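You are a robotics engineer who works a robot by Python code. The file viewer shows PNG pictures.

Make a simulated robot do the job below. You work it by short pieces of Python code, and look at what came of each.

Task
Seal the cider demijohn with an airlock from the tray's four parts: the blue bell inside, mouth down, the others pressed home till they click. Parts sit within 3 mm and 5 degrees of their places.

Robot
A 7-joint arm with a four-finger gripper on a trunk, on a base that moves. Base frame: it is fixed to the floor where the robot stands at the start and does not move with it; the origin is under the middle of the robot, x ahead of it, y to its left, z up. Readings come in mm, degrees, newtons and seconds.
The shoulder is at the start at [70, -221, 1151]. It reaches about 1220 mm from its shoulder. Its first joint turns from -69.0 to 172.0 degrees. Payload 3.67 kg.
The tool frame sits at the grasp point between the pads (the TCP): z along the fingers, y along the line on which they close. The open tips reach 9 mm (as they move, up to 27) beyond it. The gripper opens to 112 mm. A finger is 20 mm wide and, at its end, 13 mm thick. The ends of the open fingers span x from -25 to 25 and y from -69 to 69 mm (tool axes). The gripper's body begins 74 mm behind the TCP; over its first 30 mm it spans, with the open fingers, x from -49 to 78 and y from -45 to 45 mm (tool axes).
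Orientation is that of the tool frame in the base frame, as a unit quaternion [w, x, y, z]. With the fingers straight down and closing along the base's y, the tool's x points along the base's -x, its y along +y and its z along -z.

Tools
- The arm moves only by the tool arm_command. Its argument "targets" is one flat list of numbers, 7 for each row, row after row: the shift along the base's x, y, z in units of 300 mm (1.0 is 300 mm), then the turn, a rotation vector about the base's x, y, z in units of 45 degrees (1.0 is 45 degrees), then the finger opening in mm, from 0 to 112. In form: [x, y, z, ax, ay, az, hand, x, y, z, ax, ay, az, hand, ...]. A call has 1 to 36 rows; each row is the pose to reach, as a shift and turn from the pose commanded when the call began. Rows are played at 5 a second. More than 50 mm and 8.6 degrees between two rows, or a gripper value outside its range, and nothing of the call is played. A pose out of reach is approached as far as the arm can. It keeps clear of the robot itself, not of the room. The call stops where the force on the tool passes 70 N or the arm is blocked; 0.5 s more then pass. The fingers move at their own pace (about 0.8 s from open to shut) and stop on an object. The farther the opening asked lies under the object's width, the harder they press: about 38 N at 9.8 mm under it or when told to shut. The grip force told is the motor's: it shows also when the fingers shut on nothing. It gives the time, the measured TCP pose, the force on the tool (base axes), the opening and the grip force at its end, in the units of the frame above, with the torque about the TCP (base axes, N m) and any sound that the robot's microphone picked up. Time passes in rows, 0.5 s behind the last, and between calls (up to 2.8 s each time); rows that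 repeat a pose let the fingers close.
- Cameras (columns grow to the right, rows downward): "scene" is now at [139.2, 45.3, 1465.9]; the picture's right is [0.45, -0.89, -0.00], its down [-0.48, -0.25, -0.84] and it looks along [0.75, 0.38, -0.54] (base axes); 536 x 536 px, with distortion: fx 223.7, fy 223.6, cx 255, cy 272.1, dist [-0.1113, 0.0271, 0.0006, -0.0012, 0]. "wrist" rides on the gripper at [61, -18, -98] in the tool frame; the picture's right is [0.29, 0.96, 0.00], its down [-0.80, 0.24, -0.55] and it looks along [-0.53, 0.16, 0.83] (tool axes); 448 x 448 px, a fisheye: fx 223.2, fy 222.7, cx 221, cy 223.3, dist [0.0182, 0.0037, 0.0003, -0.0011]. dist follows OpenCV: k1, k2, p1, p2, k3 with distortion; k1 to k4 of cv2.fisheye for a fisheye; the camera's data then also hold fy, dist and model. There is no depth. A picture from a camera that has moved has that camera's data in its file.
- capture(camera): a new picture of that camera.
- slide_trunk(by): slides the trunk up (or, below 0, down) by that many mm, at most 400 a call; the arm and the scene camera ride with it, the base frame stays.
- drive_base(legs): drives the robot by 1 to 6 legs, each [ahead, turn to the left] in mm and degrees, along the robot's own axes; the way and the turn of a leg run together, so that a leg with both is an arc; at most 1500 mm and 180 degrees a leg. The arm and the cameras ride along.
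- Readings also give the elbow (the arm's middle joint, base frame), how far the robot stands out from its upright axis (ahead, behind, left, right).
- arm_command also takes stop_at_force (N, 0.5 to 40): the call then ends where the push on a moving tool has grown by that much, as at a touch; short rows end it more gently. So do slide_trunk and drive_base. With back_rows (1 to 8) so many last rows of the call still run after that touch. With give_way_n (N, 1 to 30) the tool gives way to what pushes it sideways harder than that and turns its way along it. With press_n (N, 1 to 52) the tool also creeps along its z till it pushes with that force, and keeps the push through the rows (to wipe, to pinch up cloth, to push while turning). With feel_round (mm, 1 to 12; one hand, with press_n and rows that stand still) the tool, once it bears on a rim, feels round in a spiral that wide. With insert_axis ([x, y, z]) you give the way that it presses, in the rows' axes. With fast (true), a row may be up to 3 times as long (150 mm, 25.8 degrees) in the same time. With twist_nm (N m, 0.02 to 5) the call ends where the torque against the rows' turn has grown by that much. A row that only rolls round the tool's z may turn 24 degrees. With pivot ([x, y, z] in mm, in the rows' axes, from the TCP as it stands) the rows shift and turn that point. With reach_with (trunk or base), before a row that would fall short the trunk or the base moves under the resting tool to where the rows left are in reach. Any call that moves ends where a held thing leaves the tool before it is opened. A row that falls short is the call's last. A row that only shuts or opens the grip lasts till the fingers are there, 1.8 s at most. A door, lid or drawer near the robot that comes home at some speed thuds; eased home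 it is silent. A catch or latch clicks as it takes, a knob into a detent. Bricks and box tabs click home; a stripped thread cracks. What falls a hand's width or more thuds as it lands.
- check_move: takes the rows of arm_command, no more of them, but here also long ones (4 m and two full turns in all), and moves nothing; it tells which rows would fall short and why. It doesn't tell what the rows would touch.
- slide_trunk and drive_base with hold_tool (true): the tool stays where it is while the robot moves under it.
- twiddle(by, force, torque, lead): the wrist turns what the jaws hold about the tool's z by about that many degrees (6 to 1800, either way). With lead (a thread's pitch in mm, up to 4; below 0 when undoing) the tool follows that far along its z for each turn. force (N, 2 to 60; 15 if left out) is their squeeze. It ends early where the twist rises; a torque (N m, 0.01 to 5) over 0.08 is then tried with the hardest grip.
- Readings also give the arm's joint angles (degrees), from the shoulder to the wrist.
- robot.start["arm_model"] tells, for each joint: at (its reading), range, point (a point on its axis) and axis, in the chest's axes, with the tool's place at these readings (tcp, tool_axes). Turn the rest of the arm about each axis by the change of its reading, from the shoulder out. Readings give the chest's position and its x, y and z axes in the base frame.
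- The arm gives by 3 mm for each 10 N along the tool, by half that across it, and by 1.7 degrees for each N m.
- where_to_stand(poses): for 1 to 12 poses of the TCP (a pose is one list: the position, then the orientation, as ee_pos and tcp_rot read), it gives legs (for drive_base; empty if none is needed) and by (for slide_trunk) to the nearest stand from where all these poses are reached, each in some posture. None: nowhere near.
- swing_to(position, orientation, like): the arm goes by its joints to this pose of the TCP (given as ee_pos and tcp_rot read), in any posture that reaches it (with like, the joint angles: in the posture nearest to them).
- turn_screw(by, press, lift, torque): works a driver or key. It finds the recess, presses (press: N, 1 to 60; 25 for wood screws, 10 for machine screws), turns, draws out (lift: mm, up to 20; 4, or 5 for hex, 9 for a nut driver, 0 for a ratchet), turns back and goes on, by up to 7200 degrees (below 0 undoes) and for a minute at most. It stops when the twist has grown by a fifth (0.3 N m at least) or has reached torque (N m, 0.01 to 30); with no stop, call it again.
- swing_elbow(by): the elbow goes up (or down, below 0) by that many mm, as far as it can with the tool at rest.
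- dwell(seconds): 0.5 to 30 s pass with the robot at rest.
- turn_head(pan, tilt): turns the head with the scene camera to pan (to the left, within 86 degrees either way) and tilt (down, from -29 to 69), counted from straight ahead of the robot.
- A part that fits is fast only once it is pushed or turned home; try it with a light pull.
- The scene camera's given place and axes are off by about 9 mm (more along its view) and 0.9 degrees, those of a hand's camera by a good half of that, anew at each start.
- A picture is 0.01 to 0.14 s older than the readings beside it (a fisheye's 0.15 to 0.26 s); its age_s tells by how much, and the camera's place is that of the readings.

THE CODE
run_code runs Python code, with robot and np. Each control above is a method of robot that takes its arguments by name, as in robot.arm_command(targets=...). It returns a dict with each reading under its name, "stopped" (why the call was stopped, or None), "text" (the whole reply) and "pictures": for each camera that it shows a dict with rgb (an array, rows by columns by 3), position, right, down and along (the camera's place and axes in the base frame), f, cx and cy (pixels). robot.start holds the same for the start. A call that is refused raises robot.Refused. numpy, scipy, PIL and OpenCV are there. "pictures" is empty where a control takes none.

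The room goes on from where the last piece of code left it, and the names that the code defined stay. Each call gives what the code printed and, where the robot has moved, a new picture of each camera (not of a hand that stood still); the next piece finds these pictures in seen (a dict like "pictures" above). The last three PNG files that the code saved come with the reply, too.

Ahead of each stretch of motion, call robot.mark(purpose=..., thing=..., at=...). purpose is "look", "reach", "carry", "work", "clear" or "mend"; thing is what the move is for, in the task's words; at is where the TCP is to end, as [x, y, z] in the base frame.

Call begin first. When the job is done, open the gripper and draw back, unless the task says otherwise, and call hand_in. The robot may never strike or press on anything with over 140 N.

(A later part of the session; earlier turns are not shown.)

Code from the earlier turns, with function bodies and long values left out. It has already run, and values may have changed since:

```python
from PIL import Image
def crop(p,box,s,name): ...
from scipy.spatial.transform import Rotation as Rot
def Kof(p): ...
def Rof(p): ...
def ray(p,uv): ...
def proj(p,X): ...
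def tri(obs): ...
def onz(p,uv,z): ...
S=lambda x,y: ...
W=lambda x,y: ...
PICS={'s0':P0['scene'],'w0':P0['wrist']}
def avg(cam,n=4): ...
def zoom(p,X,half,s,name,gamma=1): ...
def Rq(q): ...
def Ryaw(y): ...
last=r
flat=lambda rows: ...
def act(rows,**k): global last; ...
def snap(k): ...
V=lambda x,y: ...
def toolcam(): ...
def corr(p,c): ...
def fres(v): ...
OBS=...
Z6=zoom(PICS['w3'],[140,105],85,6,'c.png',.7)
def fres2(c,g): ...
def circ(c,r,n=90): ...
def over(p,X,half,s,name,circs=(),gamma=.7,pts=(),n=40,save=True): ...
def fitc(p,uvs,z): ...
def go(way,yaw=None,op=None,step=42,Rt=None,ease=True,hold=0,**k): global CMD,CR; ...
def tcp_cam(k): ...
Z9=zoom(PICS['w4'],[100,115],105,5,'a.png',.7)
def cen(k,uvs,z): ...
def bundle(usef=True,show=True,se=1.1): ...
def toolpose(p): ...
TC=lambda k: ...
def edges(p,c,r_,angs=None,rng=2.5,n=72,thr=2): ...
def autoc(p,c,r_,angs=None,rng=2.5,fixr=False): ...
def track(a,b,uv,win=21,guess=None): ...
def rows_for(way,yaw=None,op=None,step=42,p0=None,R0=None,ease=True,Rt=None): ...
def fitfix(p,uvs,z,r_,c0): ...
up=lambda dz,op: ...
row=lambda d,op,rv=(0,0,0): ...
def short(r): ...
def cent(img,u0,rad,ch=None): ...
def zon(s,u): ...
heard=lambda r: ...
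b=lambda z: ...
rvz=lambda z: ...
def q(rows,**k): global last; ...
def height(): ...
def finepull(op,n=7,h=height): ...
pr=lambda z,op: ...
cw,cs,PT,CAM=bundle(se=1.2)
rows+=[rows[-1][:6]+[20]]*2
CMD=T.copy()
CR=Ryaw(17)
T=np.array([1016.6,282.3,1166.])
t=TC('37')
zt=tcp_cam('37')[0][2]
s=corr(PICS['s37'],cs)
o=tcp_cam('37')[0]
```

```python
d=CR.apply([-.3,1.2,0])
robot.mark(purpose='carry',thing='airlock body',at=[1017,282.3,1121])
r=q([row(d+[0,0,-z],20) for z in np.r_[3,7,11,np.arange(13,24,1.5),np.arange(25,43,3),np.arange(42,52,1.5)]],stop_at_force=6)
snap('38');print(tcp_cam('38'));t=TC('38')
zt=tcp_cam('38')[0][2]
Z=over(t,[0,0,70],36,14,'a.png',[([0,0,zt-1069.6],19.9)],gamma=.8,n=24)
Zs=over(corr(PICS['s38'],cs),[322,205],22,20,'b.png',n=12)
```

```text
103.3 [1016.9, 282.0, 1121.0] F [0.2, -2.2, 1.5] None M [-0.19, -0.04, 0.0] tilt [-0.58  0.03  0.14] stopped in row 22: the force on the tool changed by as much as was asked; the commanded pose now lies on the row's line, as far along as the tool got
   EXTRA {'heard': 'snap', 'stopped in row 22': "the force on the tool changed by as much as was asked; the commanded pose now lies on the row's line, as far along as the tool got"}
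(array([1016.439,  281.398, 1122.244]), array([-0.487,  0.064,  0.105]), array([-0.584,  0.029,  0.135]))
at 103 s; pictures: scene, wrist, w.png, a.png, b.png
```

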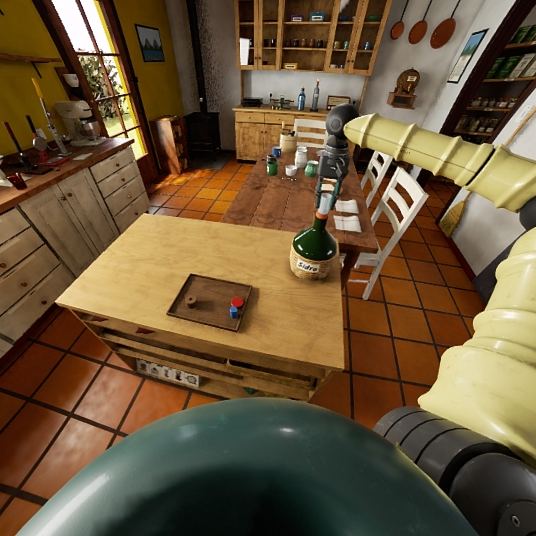

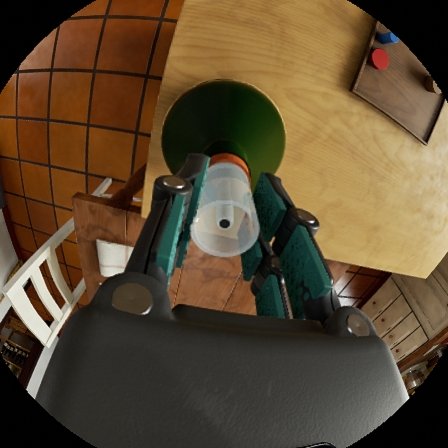

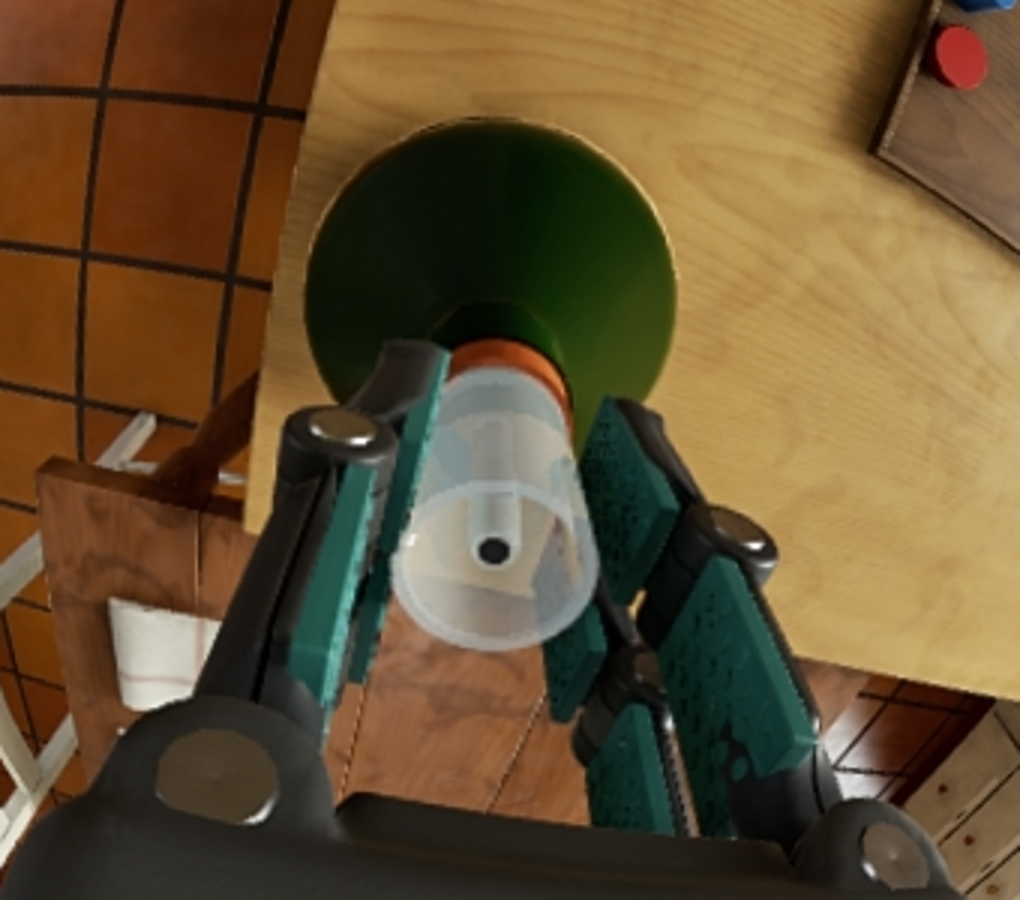

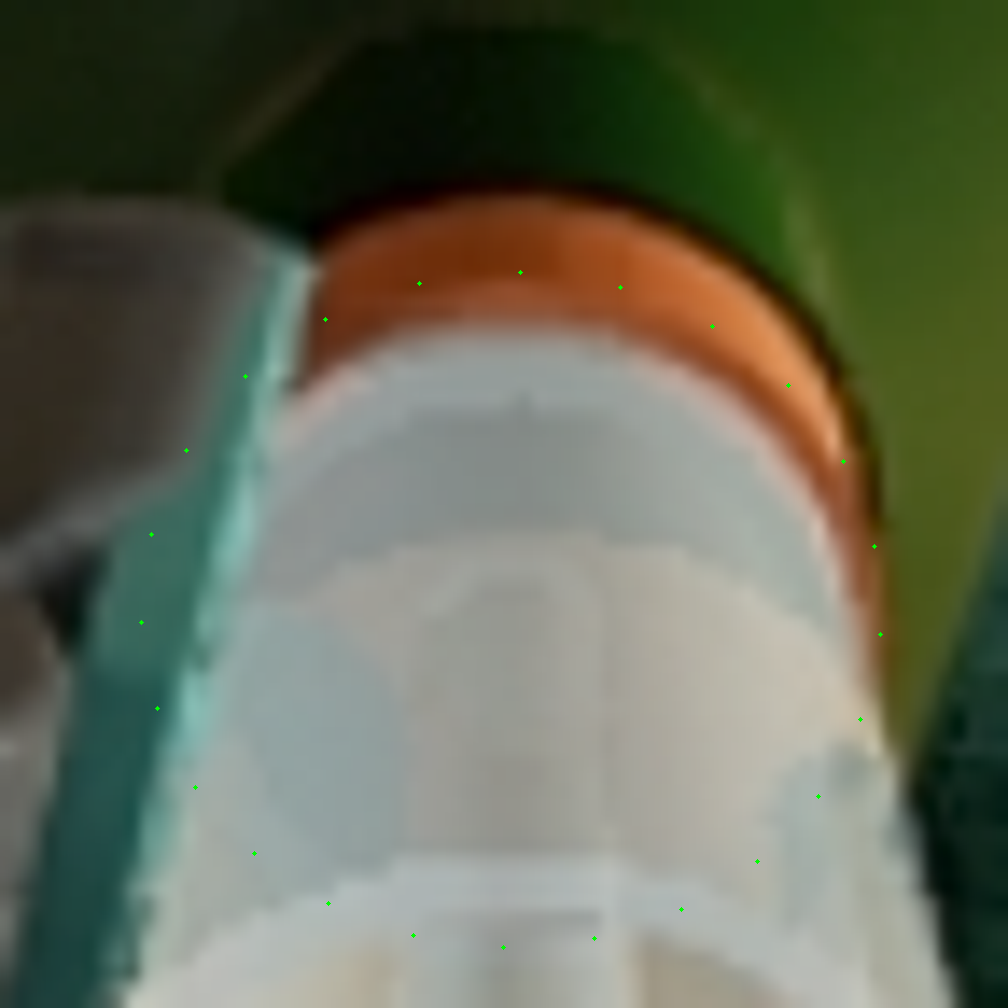

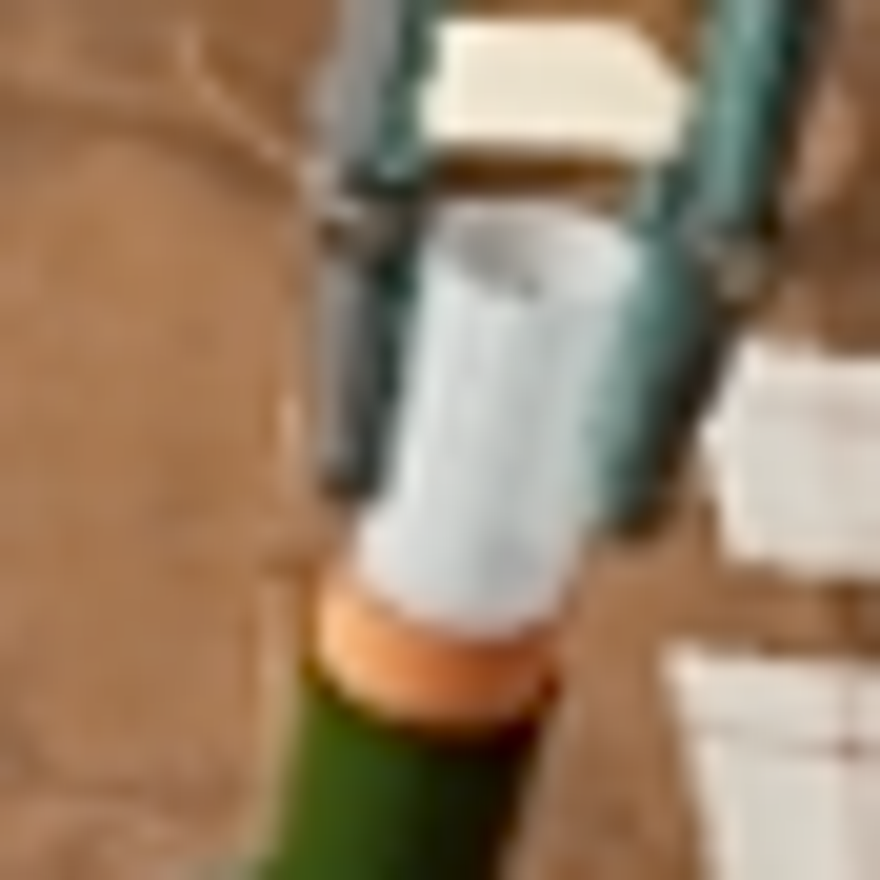

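```python
print([l for l in last['text'].split('\n') if 'hea' in l])
robot.mark(purpose='work',thing='airlock body and bung',at=[1017,282,1121])
pr=lambda z,op,y=0:row([.11*z,-.02*z+y,-z],op,(-.012*z,.02*z,0))
r=q([pr(z,20,-.3) for z in (2,5,8,11,12,12,12)])
snap('39');print(tcp_cam('39'))
```

```text
['robot x, y, heading: [213.1, 83.6, 42.1]', 'head pan, tilt: [-11.9, 46.0]', 'heard: snap']
104.8 [1016.7, 282.1, 1120.9] F [0.5, -2.6, 26.4] [1.33, -1.77, 25.41] M [-0.42, -0.02, 0.0] tilt [-0.65 -0.33  0.14] None
(array([1015.632,  282.288, 1122.982]), array([-0.601, -0.158,  0.089]), array([-0.646, -0.328,  0.135]))
at 105 s; pictures: scene, wrist, w.png
```

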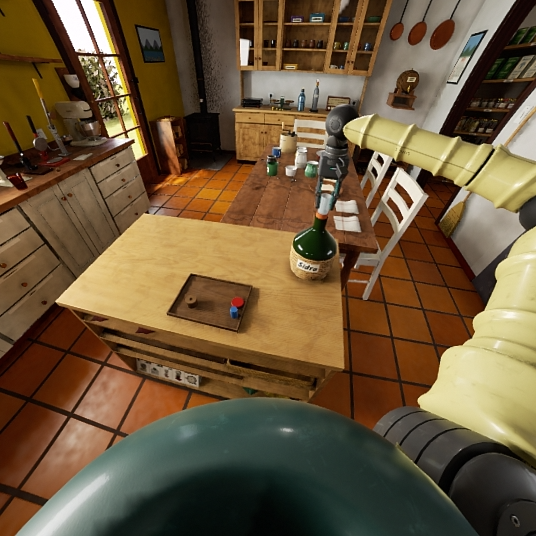

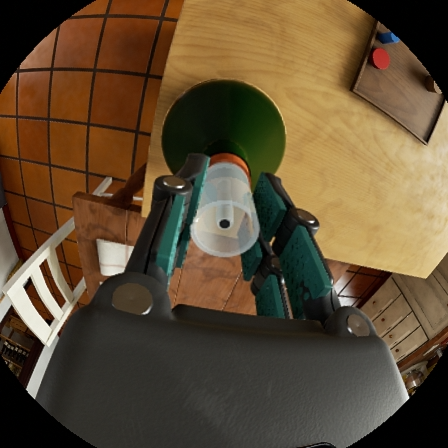

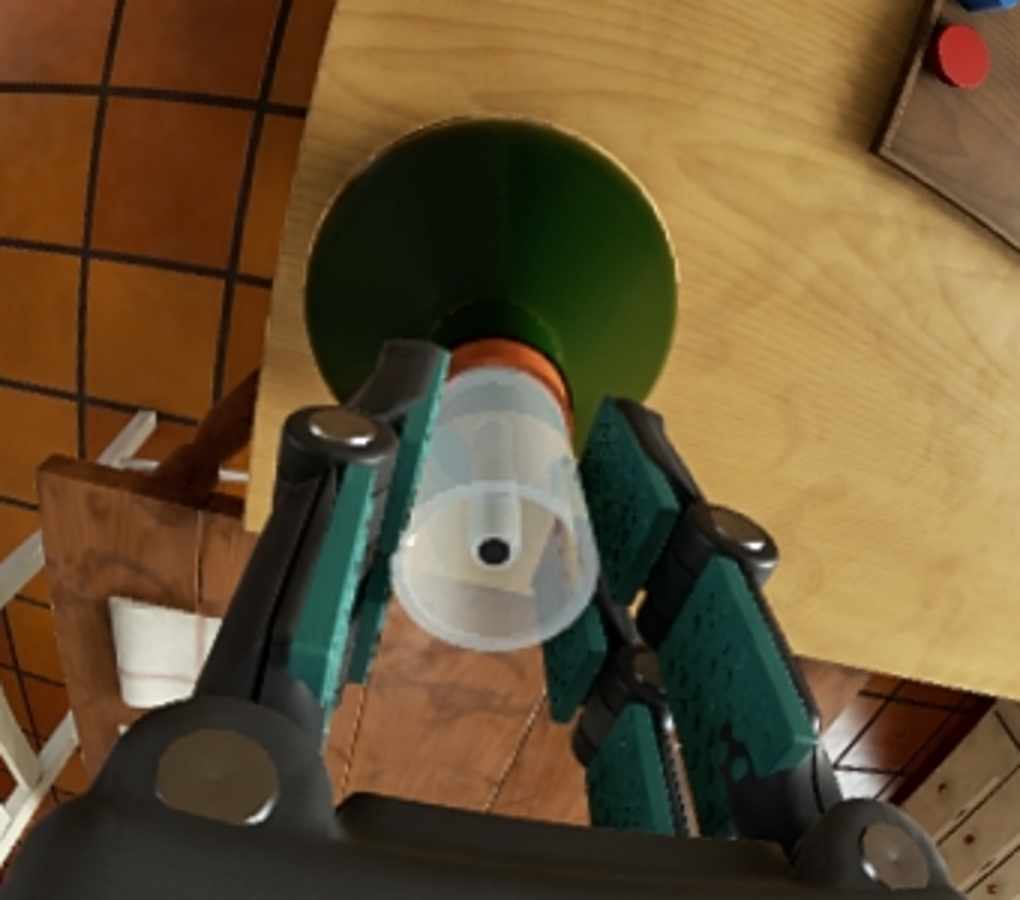

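```python
def height2():
    t=dict(corr(toolcam(),cw),rgb=avg('wrist',2)['rgb']);o=autoc(t,[0,0,196],85,[(280,80)],rng=4)
    return round((84.9/o[1]-1)*300,2)
q([pr(-z,20) for z in (3,7,10,12,12,12)]);h0=height2()
F=last['mean force']
q([row([.12*F[0],.12*F[1],z],20) for z in (1,2,3,3,3,3)]);print(height2()-h0)
snap('40')
ims=[over(TC(k),[224,165],30,9,'',gamma=.6,save=False) for k in ('39','40')]
Image.fromarray(np.hstack(ims)).save('a.png')
```

```text
106.1 [1016.8, 281.9, 1121.0] F [3.1, -0.2, -0.7] [2.07, -0.68, -0.41] M [-0.09, -0.16, -0.01] tilt [-0.44 -0.18  0.14] None
107.4 [1017.9, 281.6, 1124.8] F [1.0, -1.5, -0.8] [0.82, -1.2, -0.74] M [-0.08, 0.0, -0.05] tilt [-0.34 -0.05  0.14] None
3.34
at 107 s; pictures: scene, wrist, w.png, a.png
```

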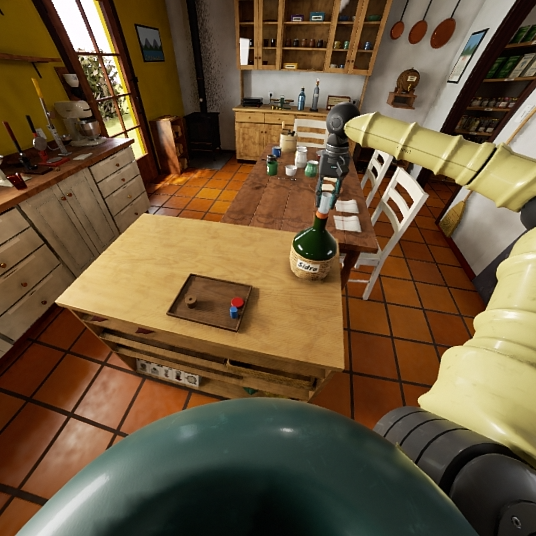

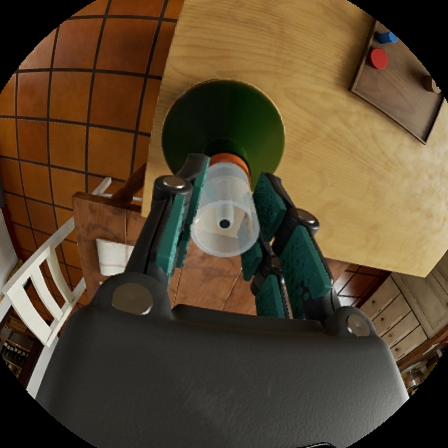

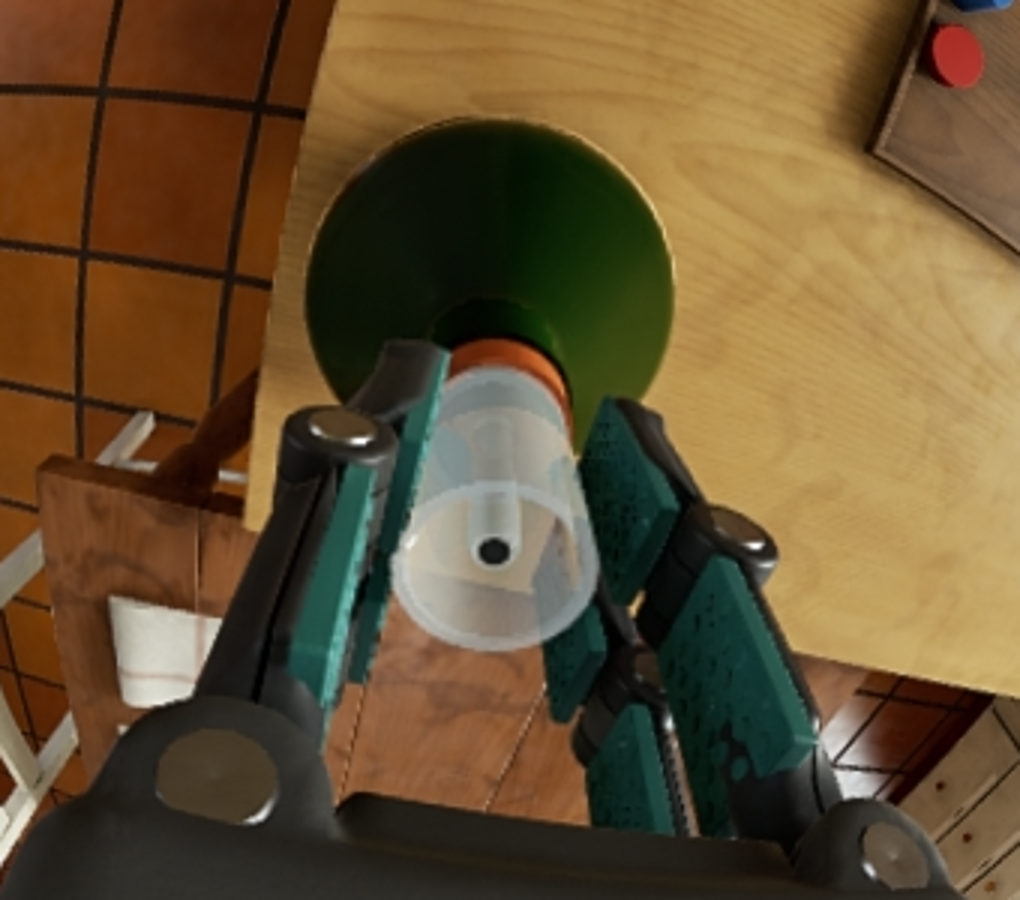

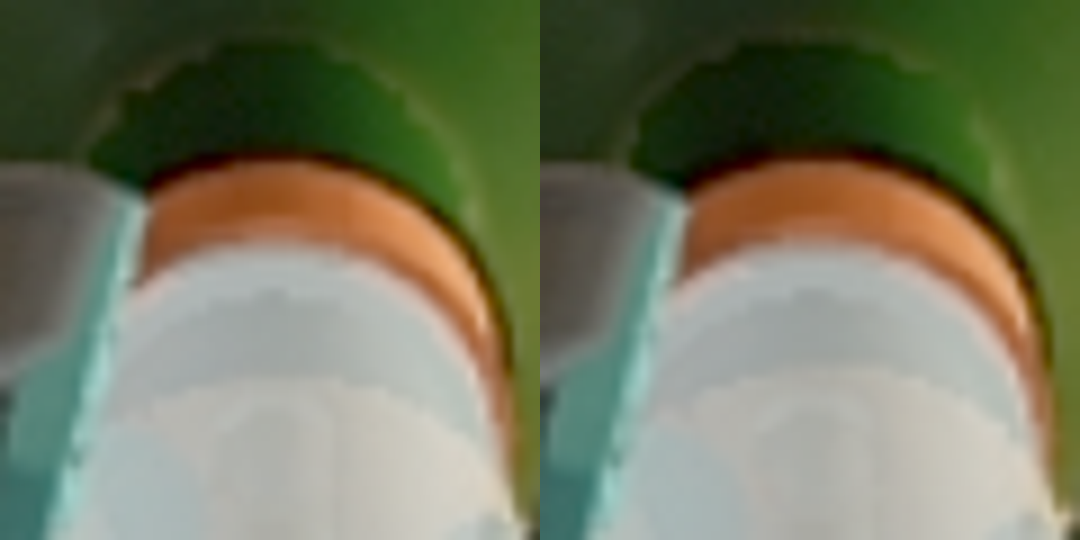

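```python
robot.mark(purpose='mend',thing='bung',at=[1017,282,1121])
r=q([row([.1*z,-.3,-z],20,(.02*z,0,0)) for z in (3,6,9,10.5)])
if 'heard' not in r:
    r=q([row([0,0,0],20,(0,0,-a)) for a in np.arange(4,49,4)],twist_nm=.6)
snap('41');print(tcp_cam('41'))
```

```text
108.4 [1017.6, 281.9, 1122.8] F [-0.2, -2.6, 16.0] None M [-0.41, -0.1, 0.04] tilt [-0.21 -0.15  0.02] None
111.5 [1017.2, 280.5, 1121.0] F [-0.1, 0.1, 0.8] None M [0.04, 0.0, -0.07] tilt [  0.36  -0.06 -30.55] stopped in row 9: the torque grew by the amount asked; the commanded pose is now the measured one
   EXTRA {'heard': 'snap', 'stopped in row 9': 'the torque grew by the amount asked; the commanded pose is now the measured one'}
(array([1017.518,  281.073, 1120.549]), array([  0.461,  -0.084, -30.679]), array([  0.361,  -0.063, -30.553]))
at 112 s; pictures: scene, wrist, w.png
```

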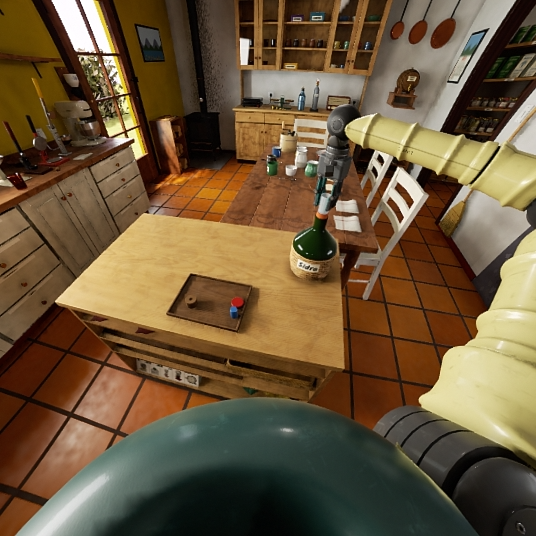

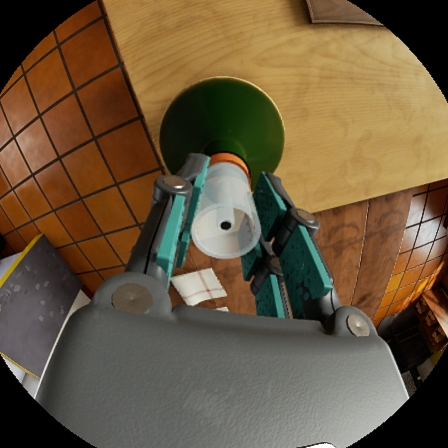

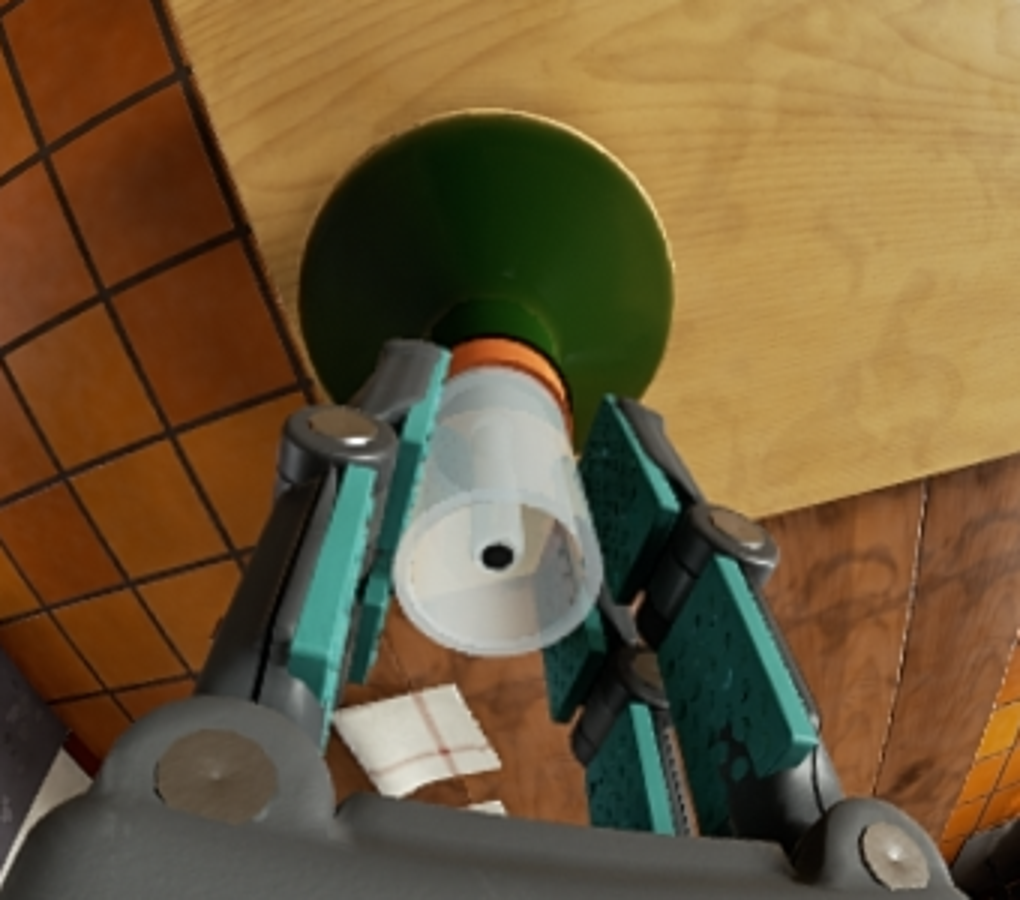

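```python
robot.mark(purpose='work',thing='airlock body and bung',at=[1017.3,281,1121])
h0=height2()
q([row([0,0,z],20) for z in (1,2,2.6,2.6,2.6)]);print(height2()-h0)
snap('42')
for k in ('40','41','42'):
    t=TC(k);print(autoc(t,[0,0,-8.3],18.1,[(-60,200)],rng=3)[:2],autoc(t,[0,0,48.5],18.1,[(-60,50)],rng=2,fixr=True)[0],autoc(t,[0,0,196],85,[(280,80)],rng=5)[:2])
ims=[over(corr(PICS['s'+k],cs),[315,235],48,6,'',gamma=.7,save=False) for k in ('7','42')]
Image.fromarray(np.hstack(ims)).save('a.png')
```

```text
112.6 [1017.5, 280.5, 1121.0] F [-2.6, 0.6, -5.8] [-3.32, 0.94, -5.15] M [0.04, 0.06, -0.08] tilt [  0.34   0.05 -30.55] None
-0.8400000000000001
(array([-0.378, -0.361, -8.3  ]), np.float64(18.080782663369167)) [ 0.315 -0.291 48.5  ] (array([ -0.665,   0.523, 196.   ]), np.float64(83.34824682242535))
(array([-1.31 ,  0.572, -8.3  ]), np.float64(18.237490957906463)) [ 0.175 -0.585 48.5  ] (array([ -0.035,  -1.486, 196.   ]), np.float64(84.59434704212079))
(array([-1.32 ,  0.583, -8.3  ]), np.float64(18.228440014431968)) [ 0.183 -0.626 48.5  ] (array([ -0.882,  -1.427, 196.   ]), np.float64(84.74131318517023))
at 113 s; pictures: scene, wrist, w.png, a.png
```

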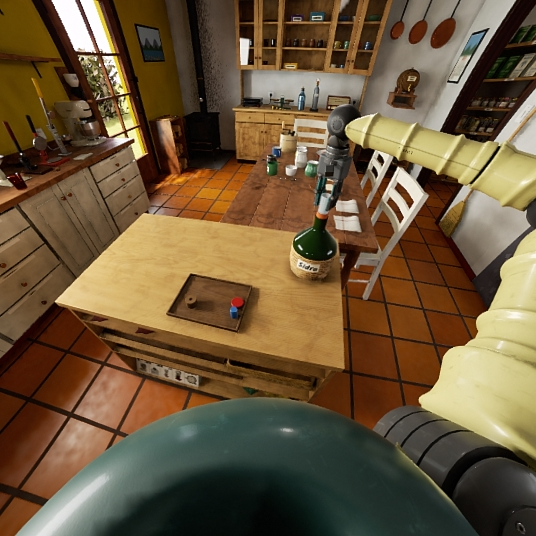

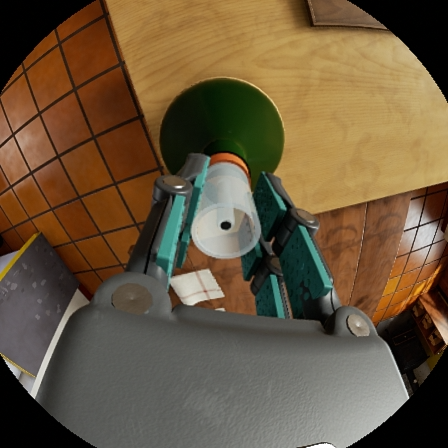

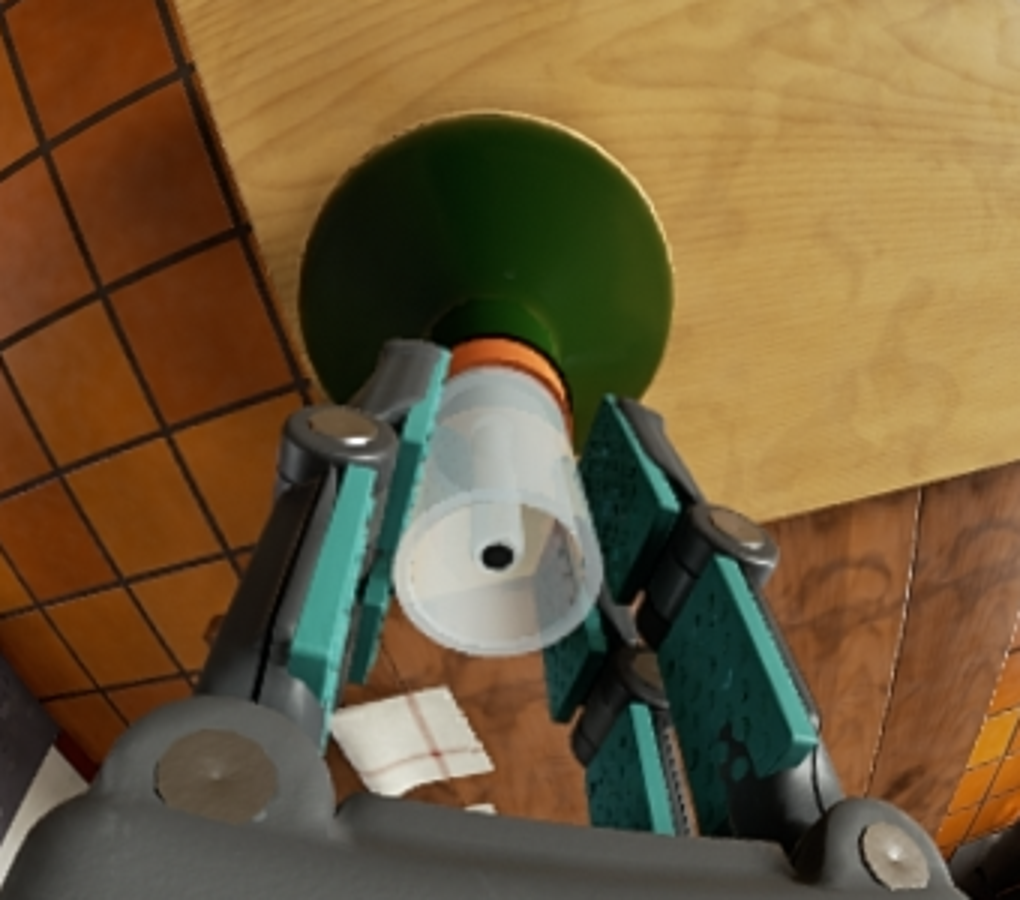

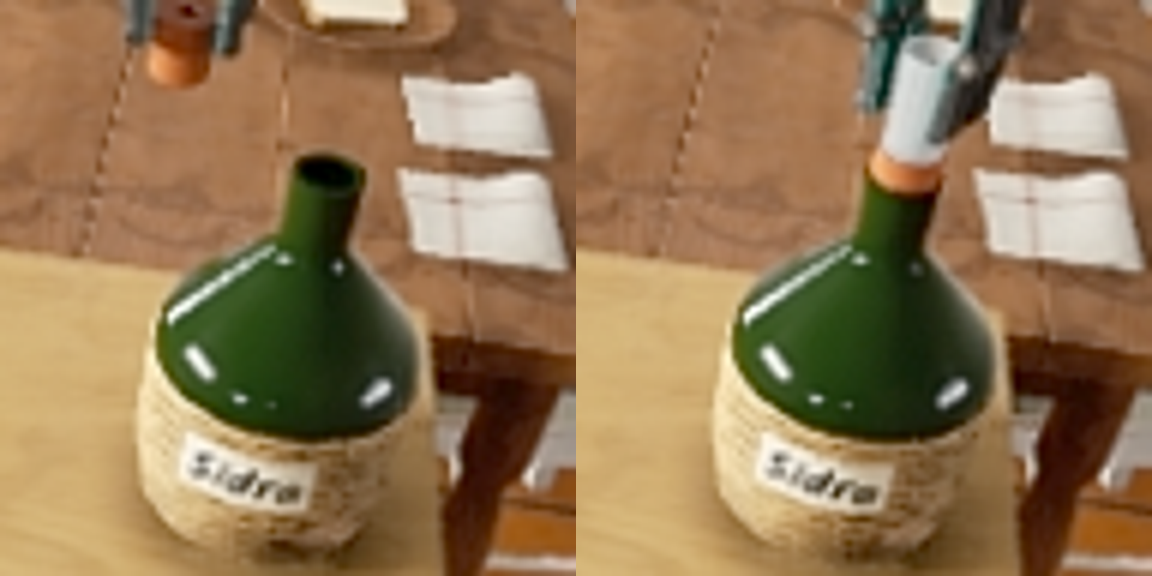

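```python
robot.mark(purpose='clear',thing='airlock body',at=[1017.3,281,1185])
tc=tcp_cam('41');CMD=np.array([1017.3,280.9,1120.7+2.6]);CR=Rot.from_rotvec((tc[1]+tc[2])/2,degrees=True)*CR
d=np.array([0,0,-2.3])
r=q([row(d,20),row(d,52)]+[row([0,0,z],52) for z in (8,30,58)]);CMD=CMD+[0,0,58]
T=np.array([658.3,421.5,905.])
robot.mark(purpose='reach',thing='blue bell',at=list(T))
go([[960,300,1205],[700,405,1060],[658.3,421.5,965],T],yaw=-46,op=44,step=46)
snap('43');print(tcp_cam('43'))
p=corr(PICS['w43'],cw)
Z=over(p,(PT['bell']+PT['lid'])/2,70,7,'a.png',[(PT['bell'],11.4),(PT['lid'],21.7)],gamma=.7,n=24)
Zs=over(corr(PICS['s43'],cs),[322,205],22,20,'b.png',[([1017,282,1129.5],18.2),([1017,282,1069.5],18.2)],n=12)
```

```text
114.3 [1018.5, 281.7, 1180.7] F [0.6, 0.1, 0.0] None M [-0.02, 0.01, -0.01] tilt [ 0.27 -0.25  0.06] None
t: 118.1
ee_pos: [660.0, 422.5, 903.0]
tcp_rot: [0.0, 0.387, 0.922, 0.0]
wrist_force: [0.7, 0.8, -0.7]
torque: [0.01, -0.01, -0.01]
opening: 44.0
grip_force: 0.0
joint angles: [113.7, 33.2, 60.5, 125.7, 97.6, 66.1, -6.8]
joints allow a turn about the tool's z of: [180.0, -160.0]
(array([658.7  , 422.101, 904.208]), array([-0.008, -0.106,  0.465]), array([0.   , 0.   , 0.461]))
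at 118 s; pictures: scene, wrist, w.png, a.png, b.png
```

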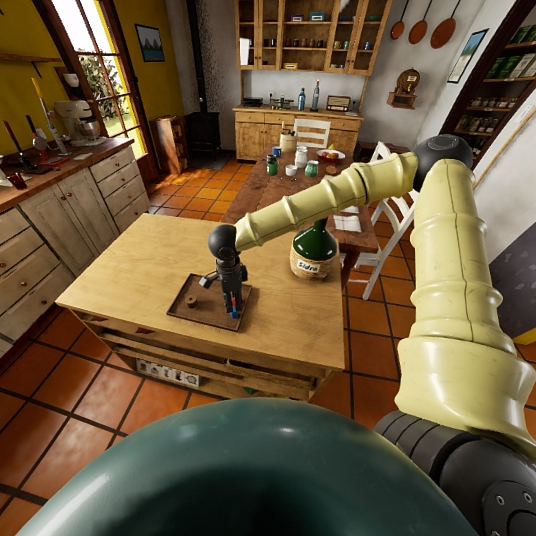

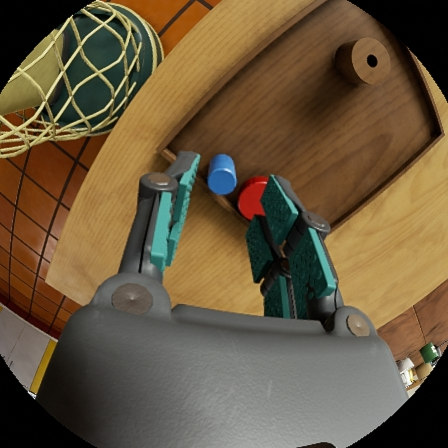

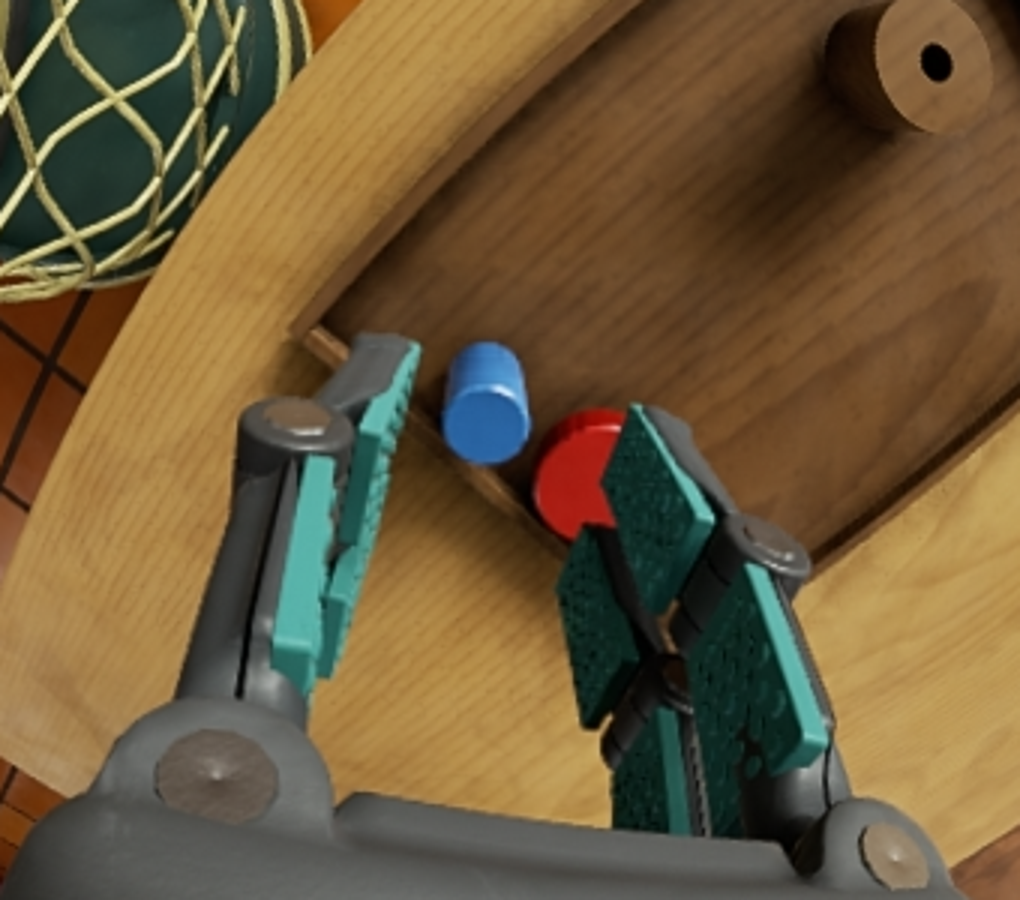

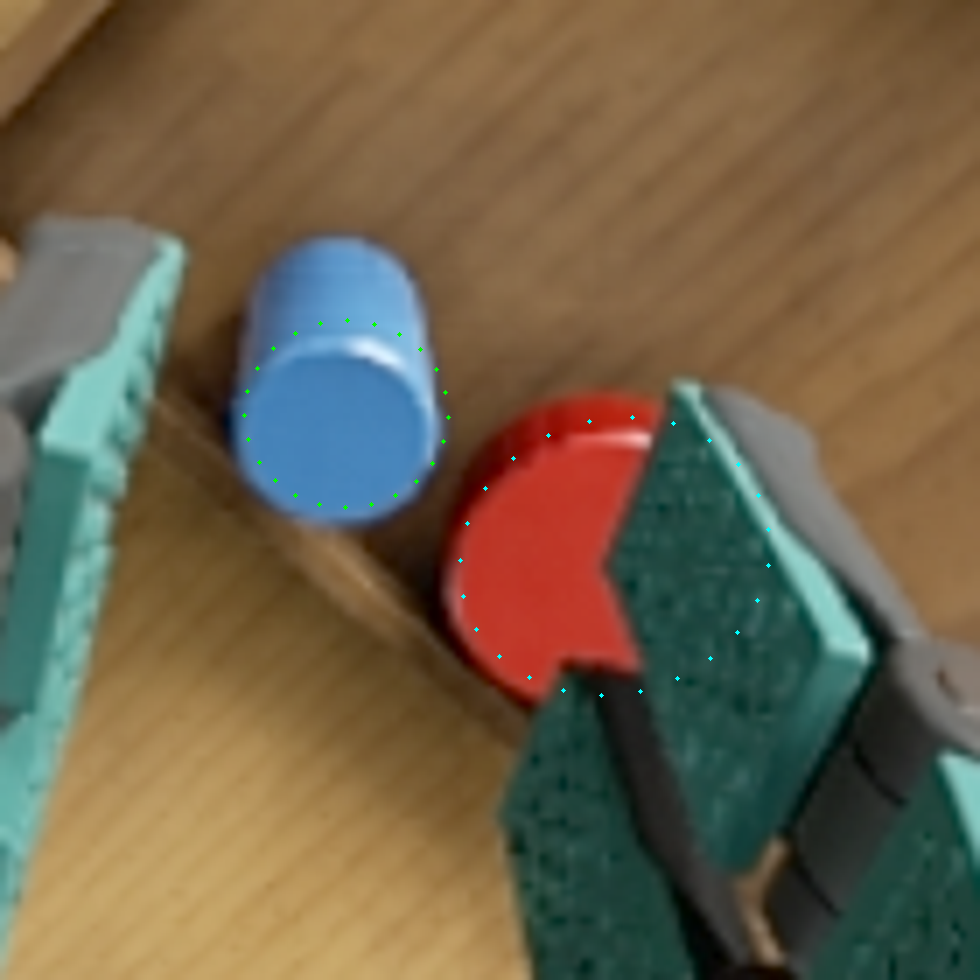

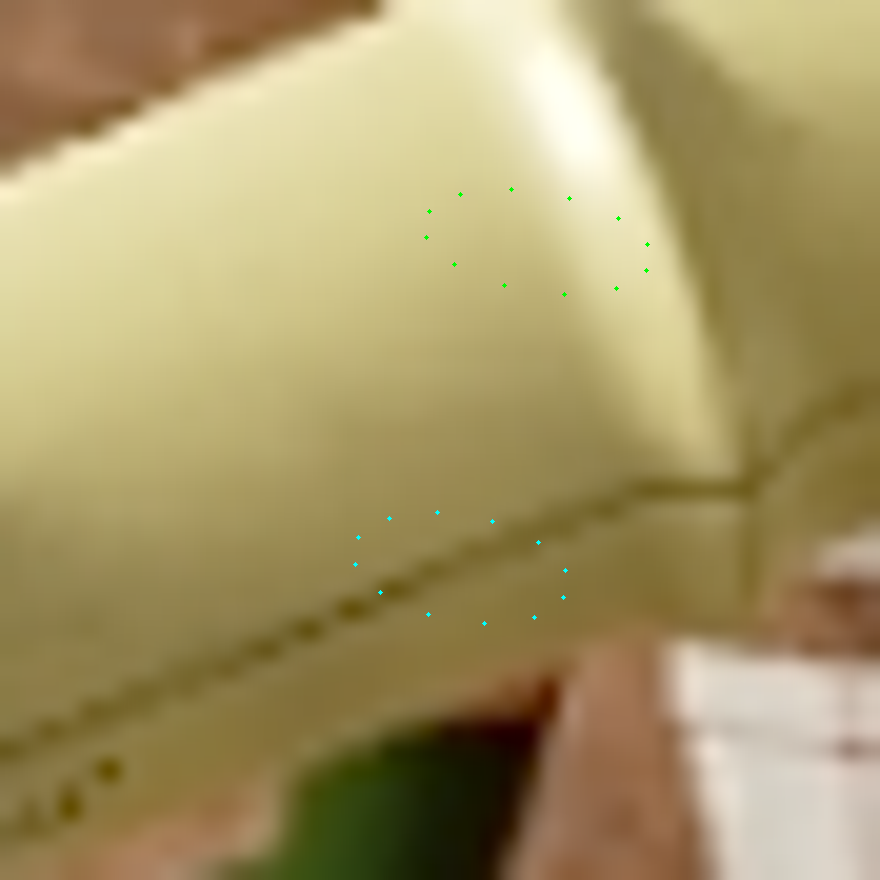

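```python
print(last['elbow'])
o=autoc(p,onz(p,Z(337,433),843.4),11.4);print(o);OBS['bell'].append(('w43',tuple(proj(p,o[0]))))
e=[Z(*u) for u in [(640,433),(570,440),(500,478),(455,540),(445,590),(470,655),(520,697)]]
c_=fitfix(p,e,817.8,21.75,PT['lid']);print(c_);OBS['lid'].append(('w43',tuple(proj(p,[*c_[0],817.8]))))
OBS['tray1'].append(('w43',V(286,332)))
cw,cs,PT,CAM=bundle(se=1.2)
o,R=toolpose(CAM['w43']);print('tool',o,(Rot.from_matrix(R)*CR.inv()).as_rotvec(degrees=True),'bell-tool',PT['bell']-o)
p=CAM['w43']
for z in (801,803,805): print(z,np.linalg.norm(onz(p,Z(338,236),z)[:2]-PT['bell'][:2]),np.linalg.norm(onz(CAM['w4'],Z9(617,200),z)[:2]-PT['bell'][:2]),np.linalg.norm(onz(CAM['w4'],Z9(635,540),z)[:2]-PT['lid'][:2]))
print(autoc(p,PT['bell'],11.4),autoc(CAM['w4'],PT['lid'],21.6))
ex=PT['tray2']-PT['tray1'];ex[2]=0;ex/=np.linalg.norm(ex);ey=np.array([-ex[1],ex[0],0]);print(np.degrees(np.arctan2(ex[1],ex[0])),(PT['lid']-PT['tray1'])@ey)
print([(onz(CAM['w4'],Z9(*u),812)-PT['tray1'])@ey for u in [(315,800),(342,800),(328,1000),(355,1000),(338,330),(365,330)]])
print([(onz(CAM['w3'],Z6(*u),812)-PT['tray1'])@ey for u in [(335,800),(361,800),(450,150),(477,150)]])
```

```text
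[900.7, 51.5, 1311.6]
(array([659.474, 419.703, 843.4  ]), np.float64(11.611283107454682), 65, np.float64(0.09235313019474489))
(array([706.099, 435.591]), array([ 0.54,  0.  , -0.28, -0.13,  0.22,  0.05,  0.29]))
cw [-1.432 -0.77  -5.321 -0.045 -0.47   0.701] [0.29  0.463 0.813 0.142 0.116 0.084]
cs [  6.035  -2.529 -16.366   0.127   0.288  -0.473]
g [ 9.056 24.101 44.016  0.296 -0.212  2.335 -0.604  0.079  0.272] rms 0.6576902750394704 0.8125595254714288
bung [699.6 546.  843.1] [1.2 0.9 2. ]
bell [658.1 421.3 844.3] [0.8 0.7 1.4]
lid [704.5 437.6 818.2] [1.  0.7 1.4]
tube [621.3 579.2 887.7] [0.7 0.8 1.3]
tray1 [612.6 378.8 812.5] [0.9 0.9 1.5]
tray2 [802.9 433.2 812.6] [1.4 0.9 1.5]
tray3 [540.2 627.6 812.7] [0.9 1.  1.5]
neck [1018.   281.1 1052.4] [1.8 1.1 2.5]
rim [621.2 579.  895.3] [0.7 0.8 1.3]
floor [621.4 579.3 838.5] [0.8 1.1 2.1]
tool [658.059 423.488 903.442] [ 0.041 -0.09   0.5  ] bell-tool [  0.009  -2.229 -59.101]
801 10.58670109818558 9.691727059853033 20.011155333692134
803 11.150845195674965 10.579464838371642 20.896845683520834
805 11.71508822799694 11.487362114538874 21.786375557158575
(array([658.082, 421.53 , 844.342]), np.float64(11.504003159064998), 65, np.float64(0.08661612394518503)) (array([704.541, 437.615, 818.187]), np.float64(21.716854025995776), 70, np.float64(0.08641552983845102))
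15.927629202466843 31.295260706370932
[np.float64(0.6200144720775804), np.float64(6.5568773208979065), np.float64(0.040469415482235434), np.float64(6.591639411948307), np.float64(0.7703289349833431), np.float64(5.869627944608367)]
[np.float64(0.5467109027393414), np.float64(6.7137275251065525), np.float64(0.5085288881503085), np.float64(5.943942643127307)]
at 118 s; pictures: none, as the robot has not moved
```

```python
CMD=np.array([658.2,423.4,903.4]);CR=Ryaw(-45.5)
T=np.array([658.1,421.4,862.4])
robot.mark(purpose='reach',thing='blue bell',at=list(T))
rows=rows_for([T],op=44,step=18,p0=CMD,R0=CR);rows+=[rows[-1][:6]+[14]]*2
act(rows);CMD=T.copy()
snap('44');print(tcp_cam('44'));t=TC('44')
print(autoc(t,[0,0,18],11.5,[(-30,170)],rng=4))
Z=over(t,[0,0,25],50,10,'a.png',[([0,0,18],11.5),([0,0,57.5],11.5)],gamma=.8,n=24)
```

```text
t: 120.0
ee_pos: [659.0, 420.7, 863.1]
tcp_rot: [0.001, 0.39, 0.921, 0.0]
wrist_force: [0.4, 0.5, 0.8]
mean force: [-0.18, 0.2, 0.43]
torque: [0.01, 0.01, -0.01]
opening: 20.7
grip_force: 22.0
joint angles: [111.0, 32.3, 58.0, 125.4, 93.5, 63.6, -5.0]
joints allow a turn about the tool's z of: [230.0, -160.0]
(array([659.594, 420.048, 862.577]), array([-0.027, -0.064, -0.468]), array([-0.044, -0.106, -0.401]))
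(array([ 0.086, -0.03 , 18.   ]), np.float64(10.66181097858783), 38, np.float64(0.0646439674353072))
at 120 s; pictures: scene, wrist, w.png, a.png
```

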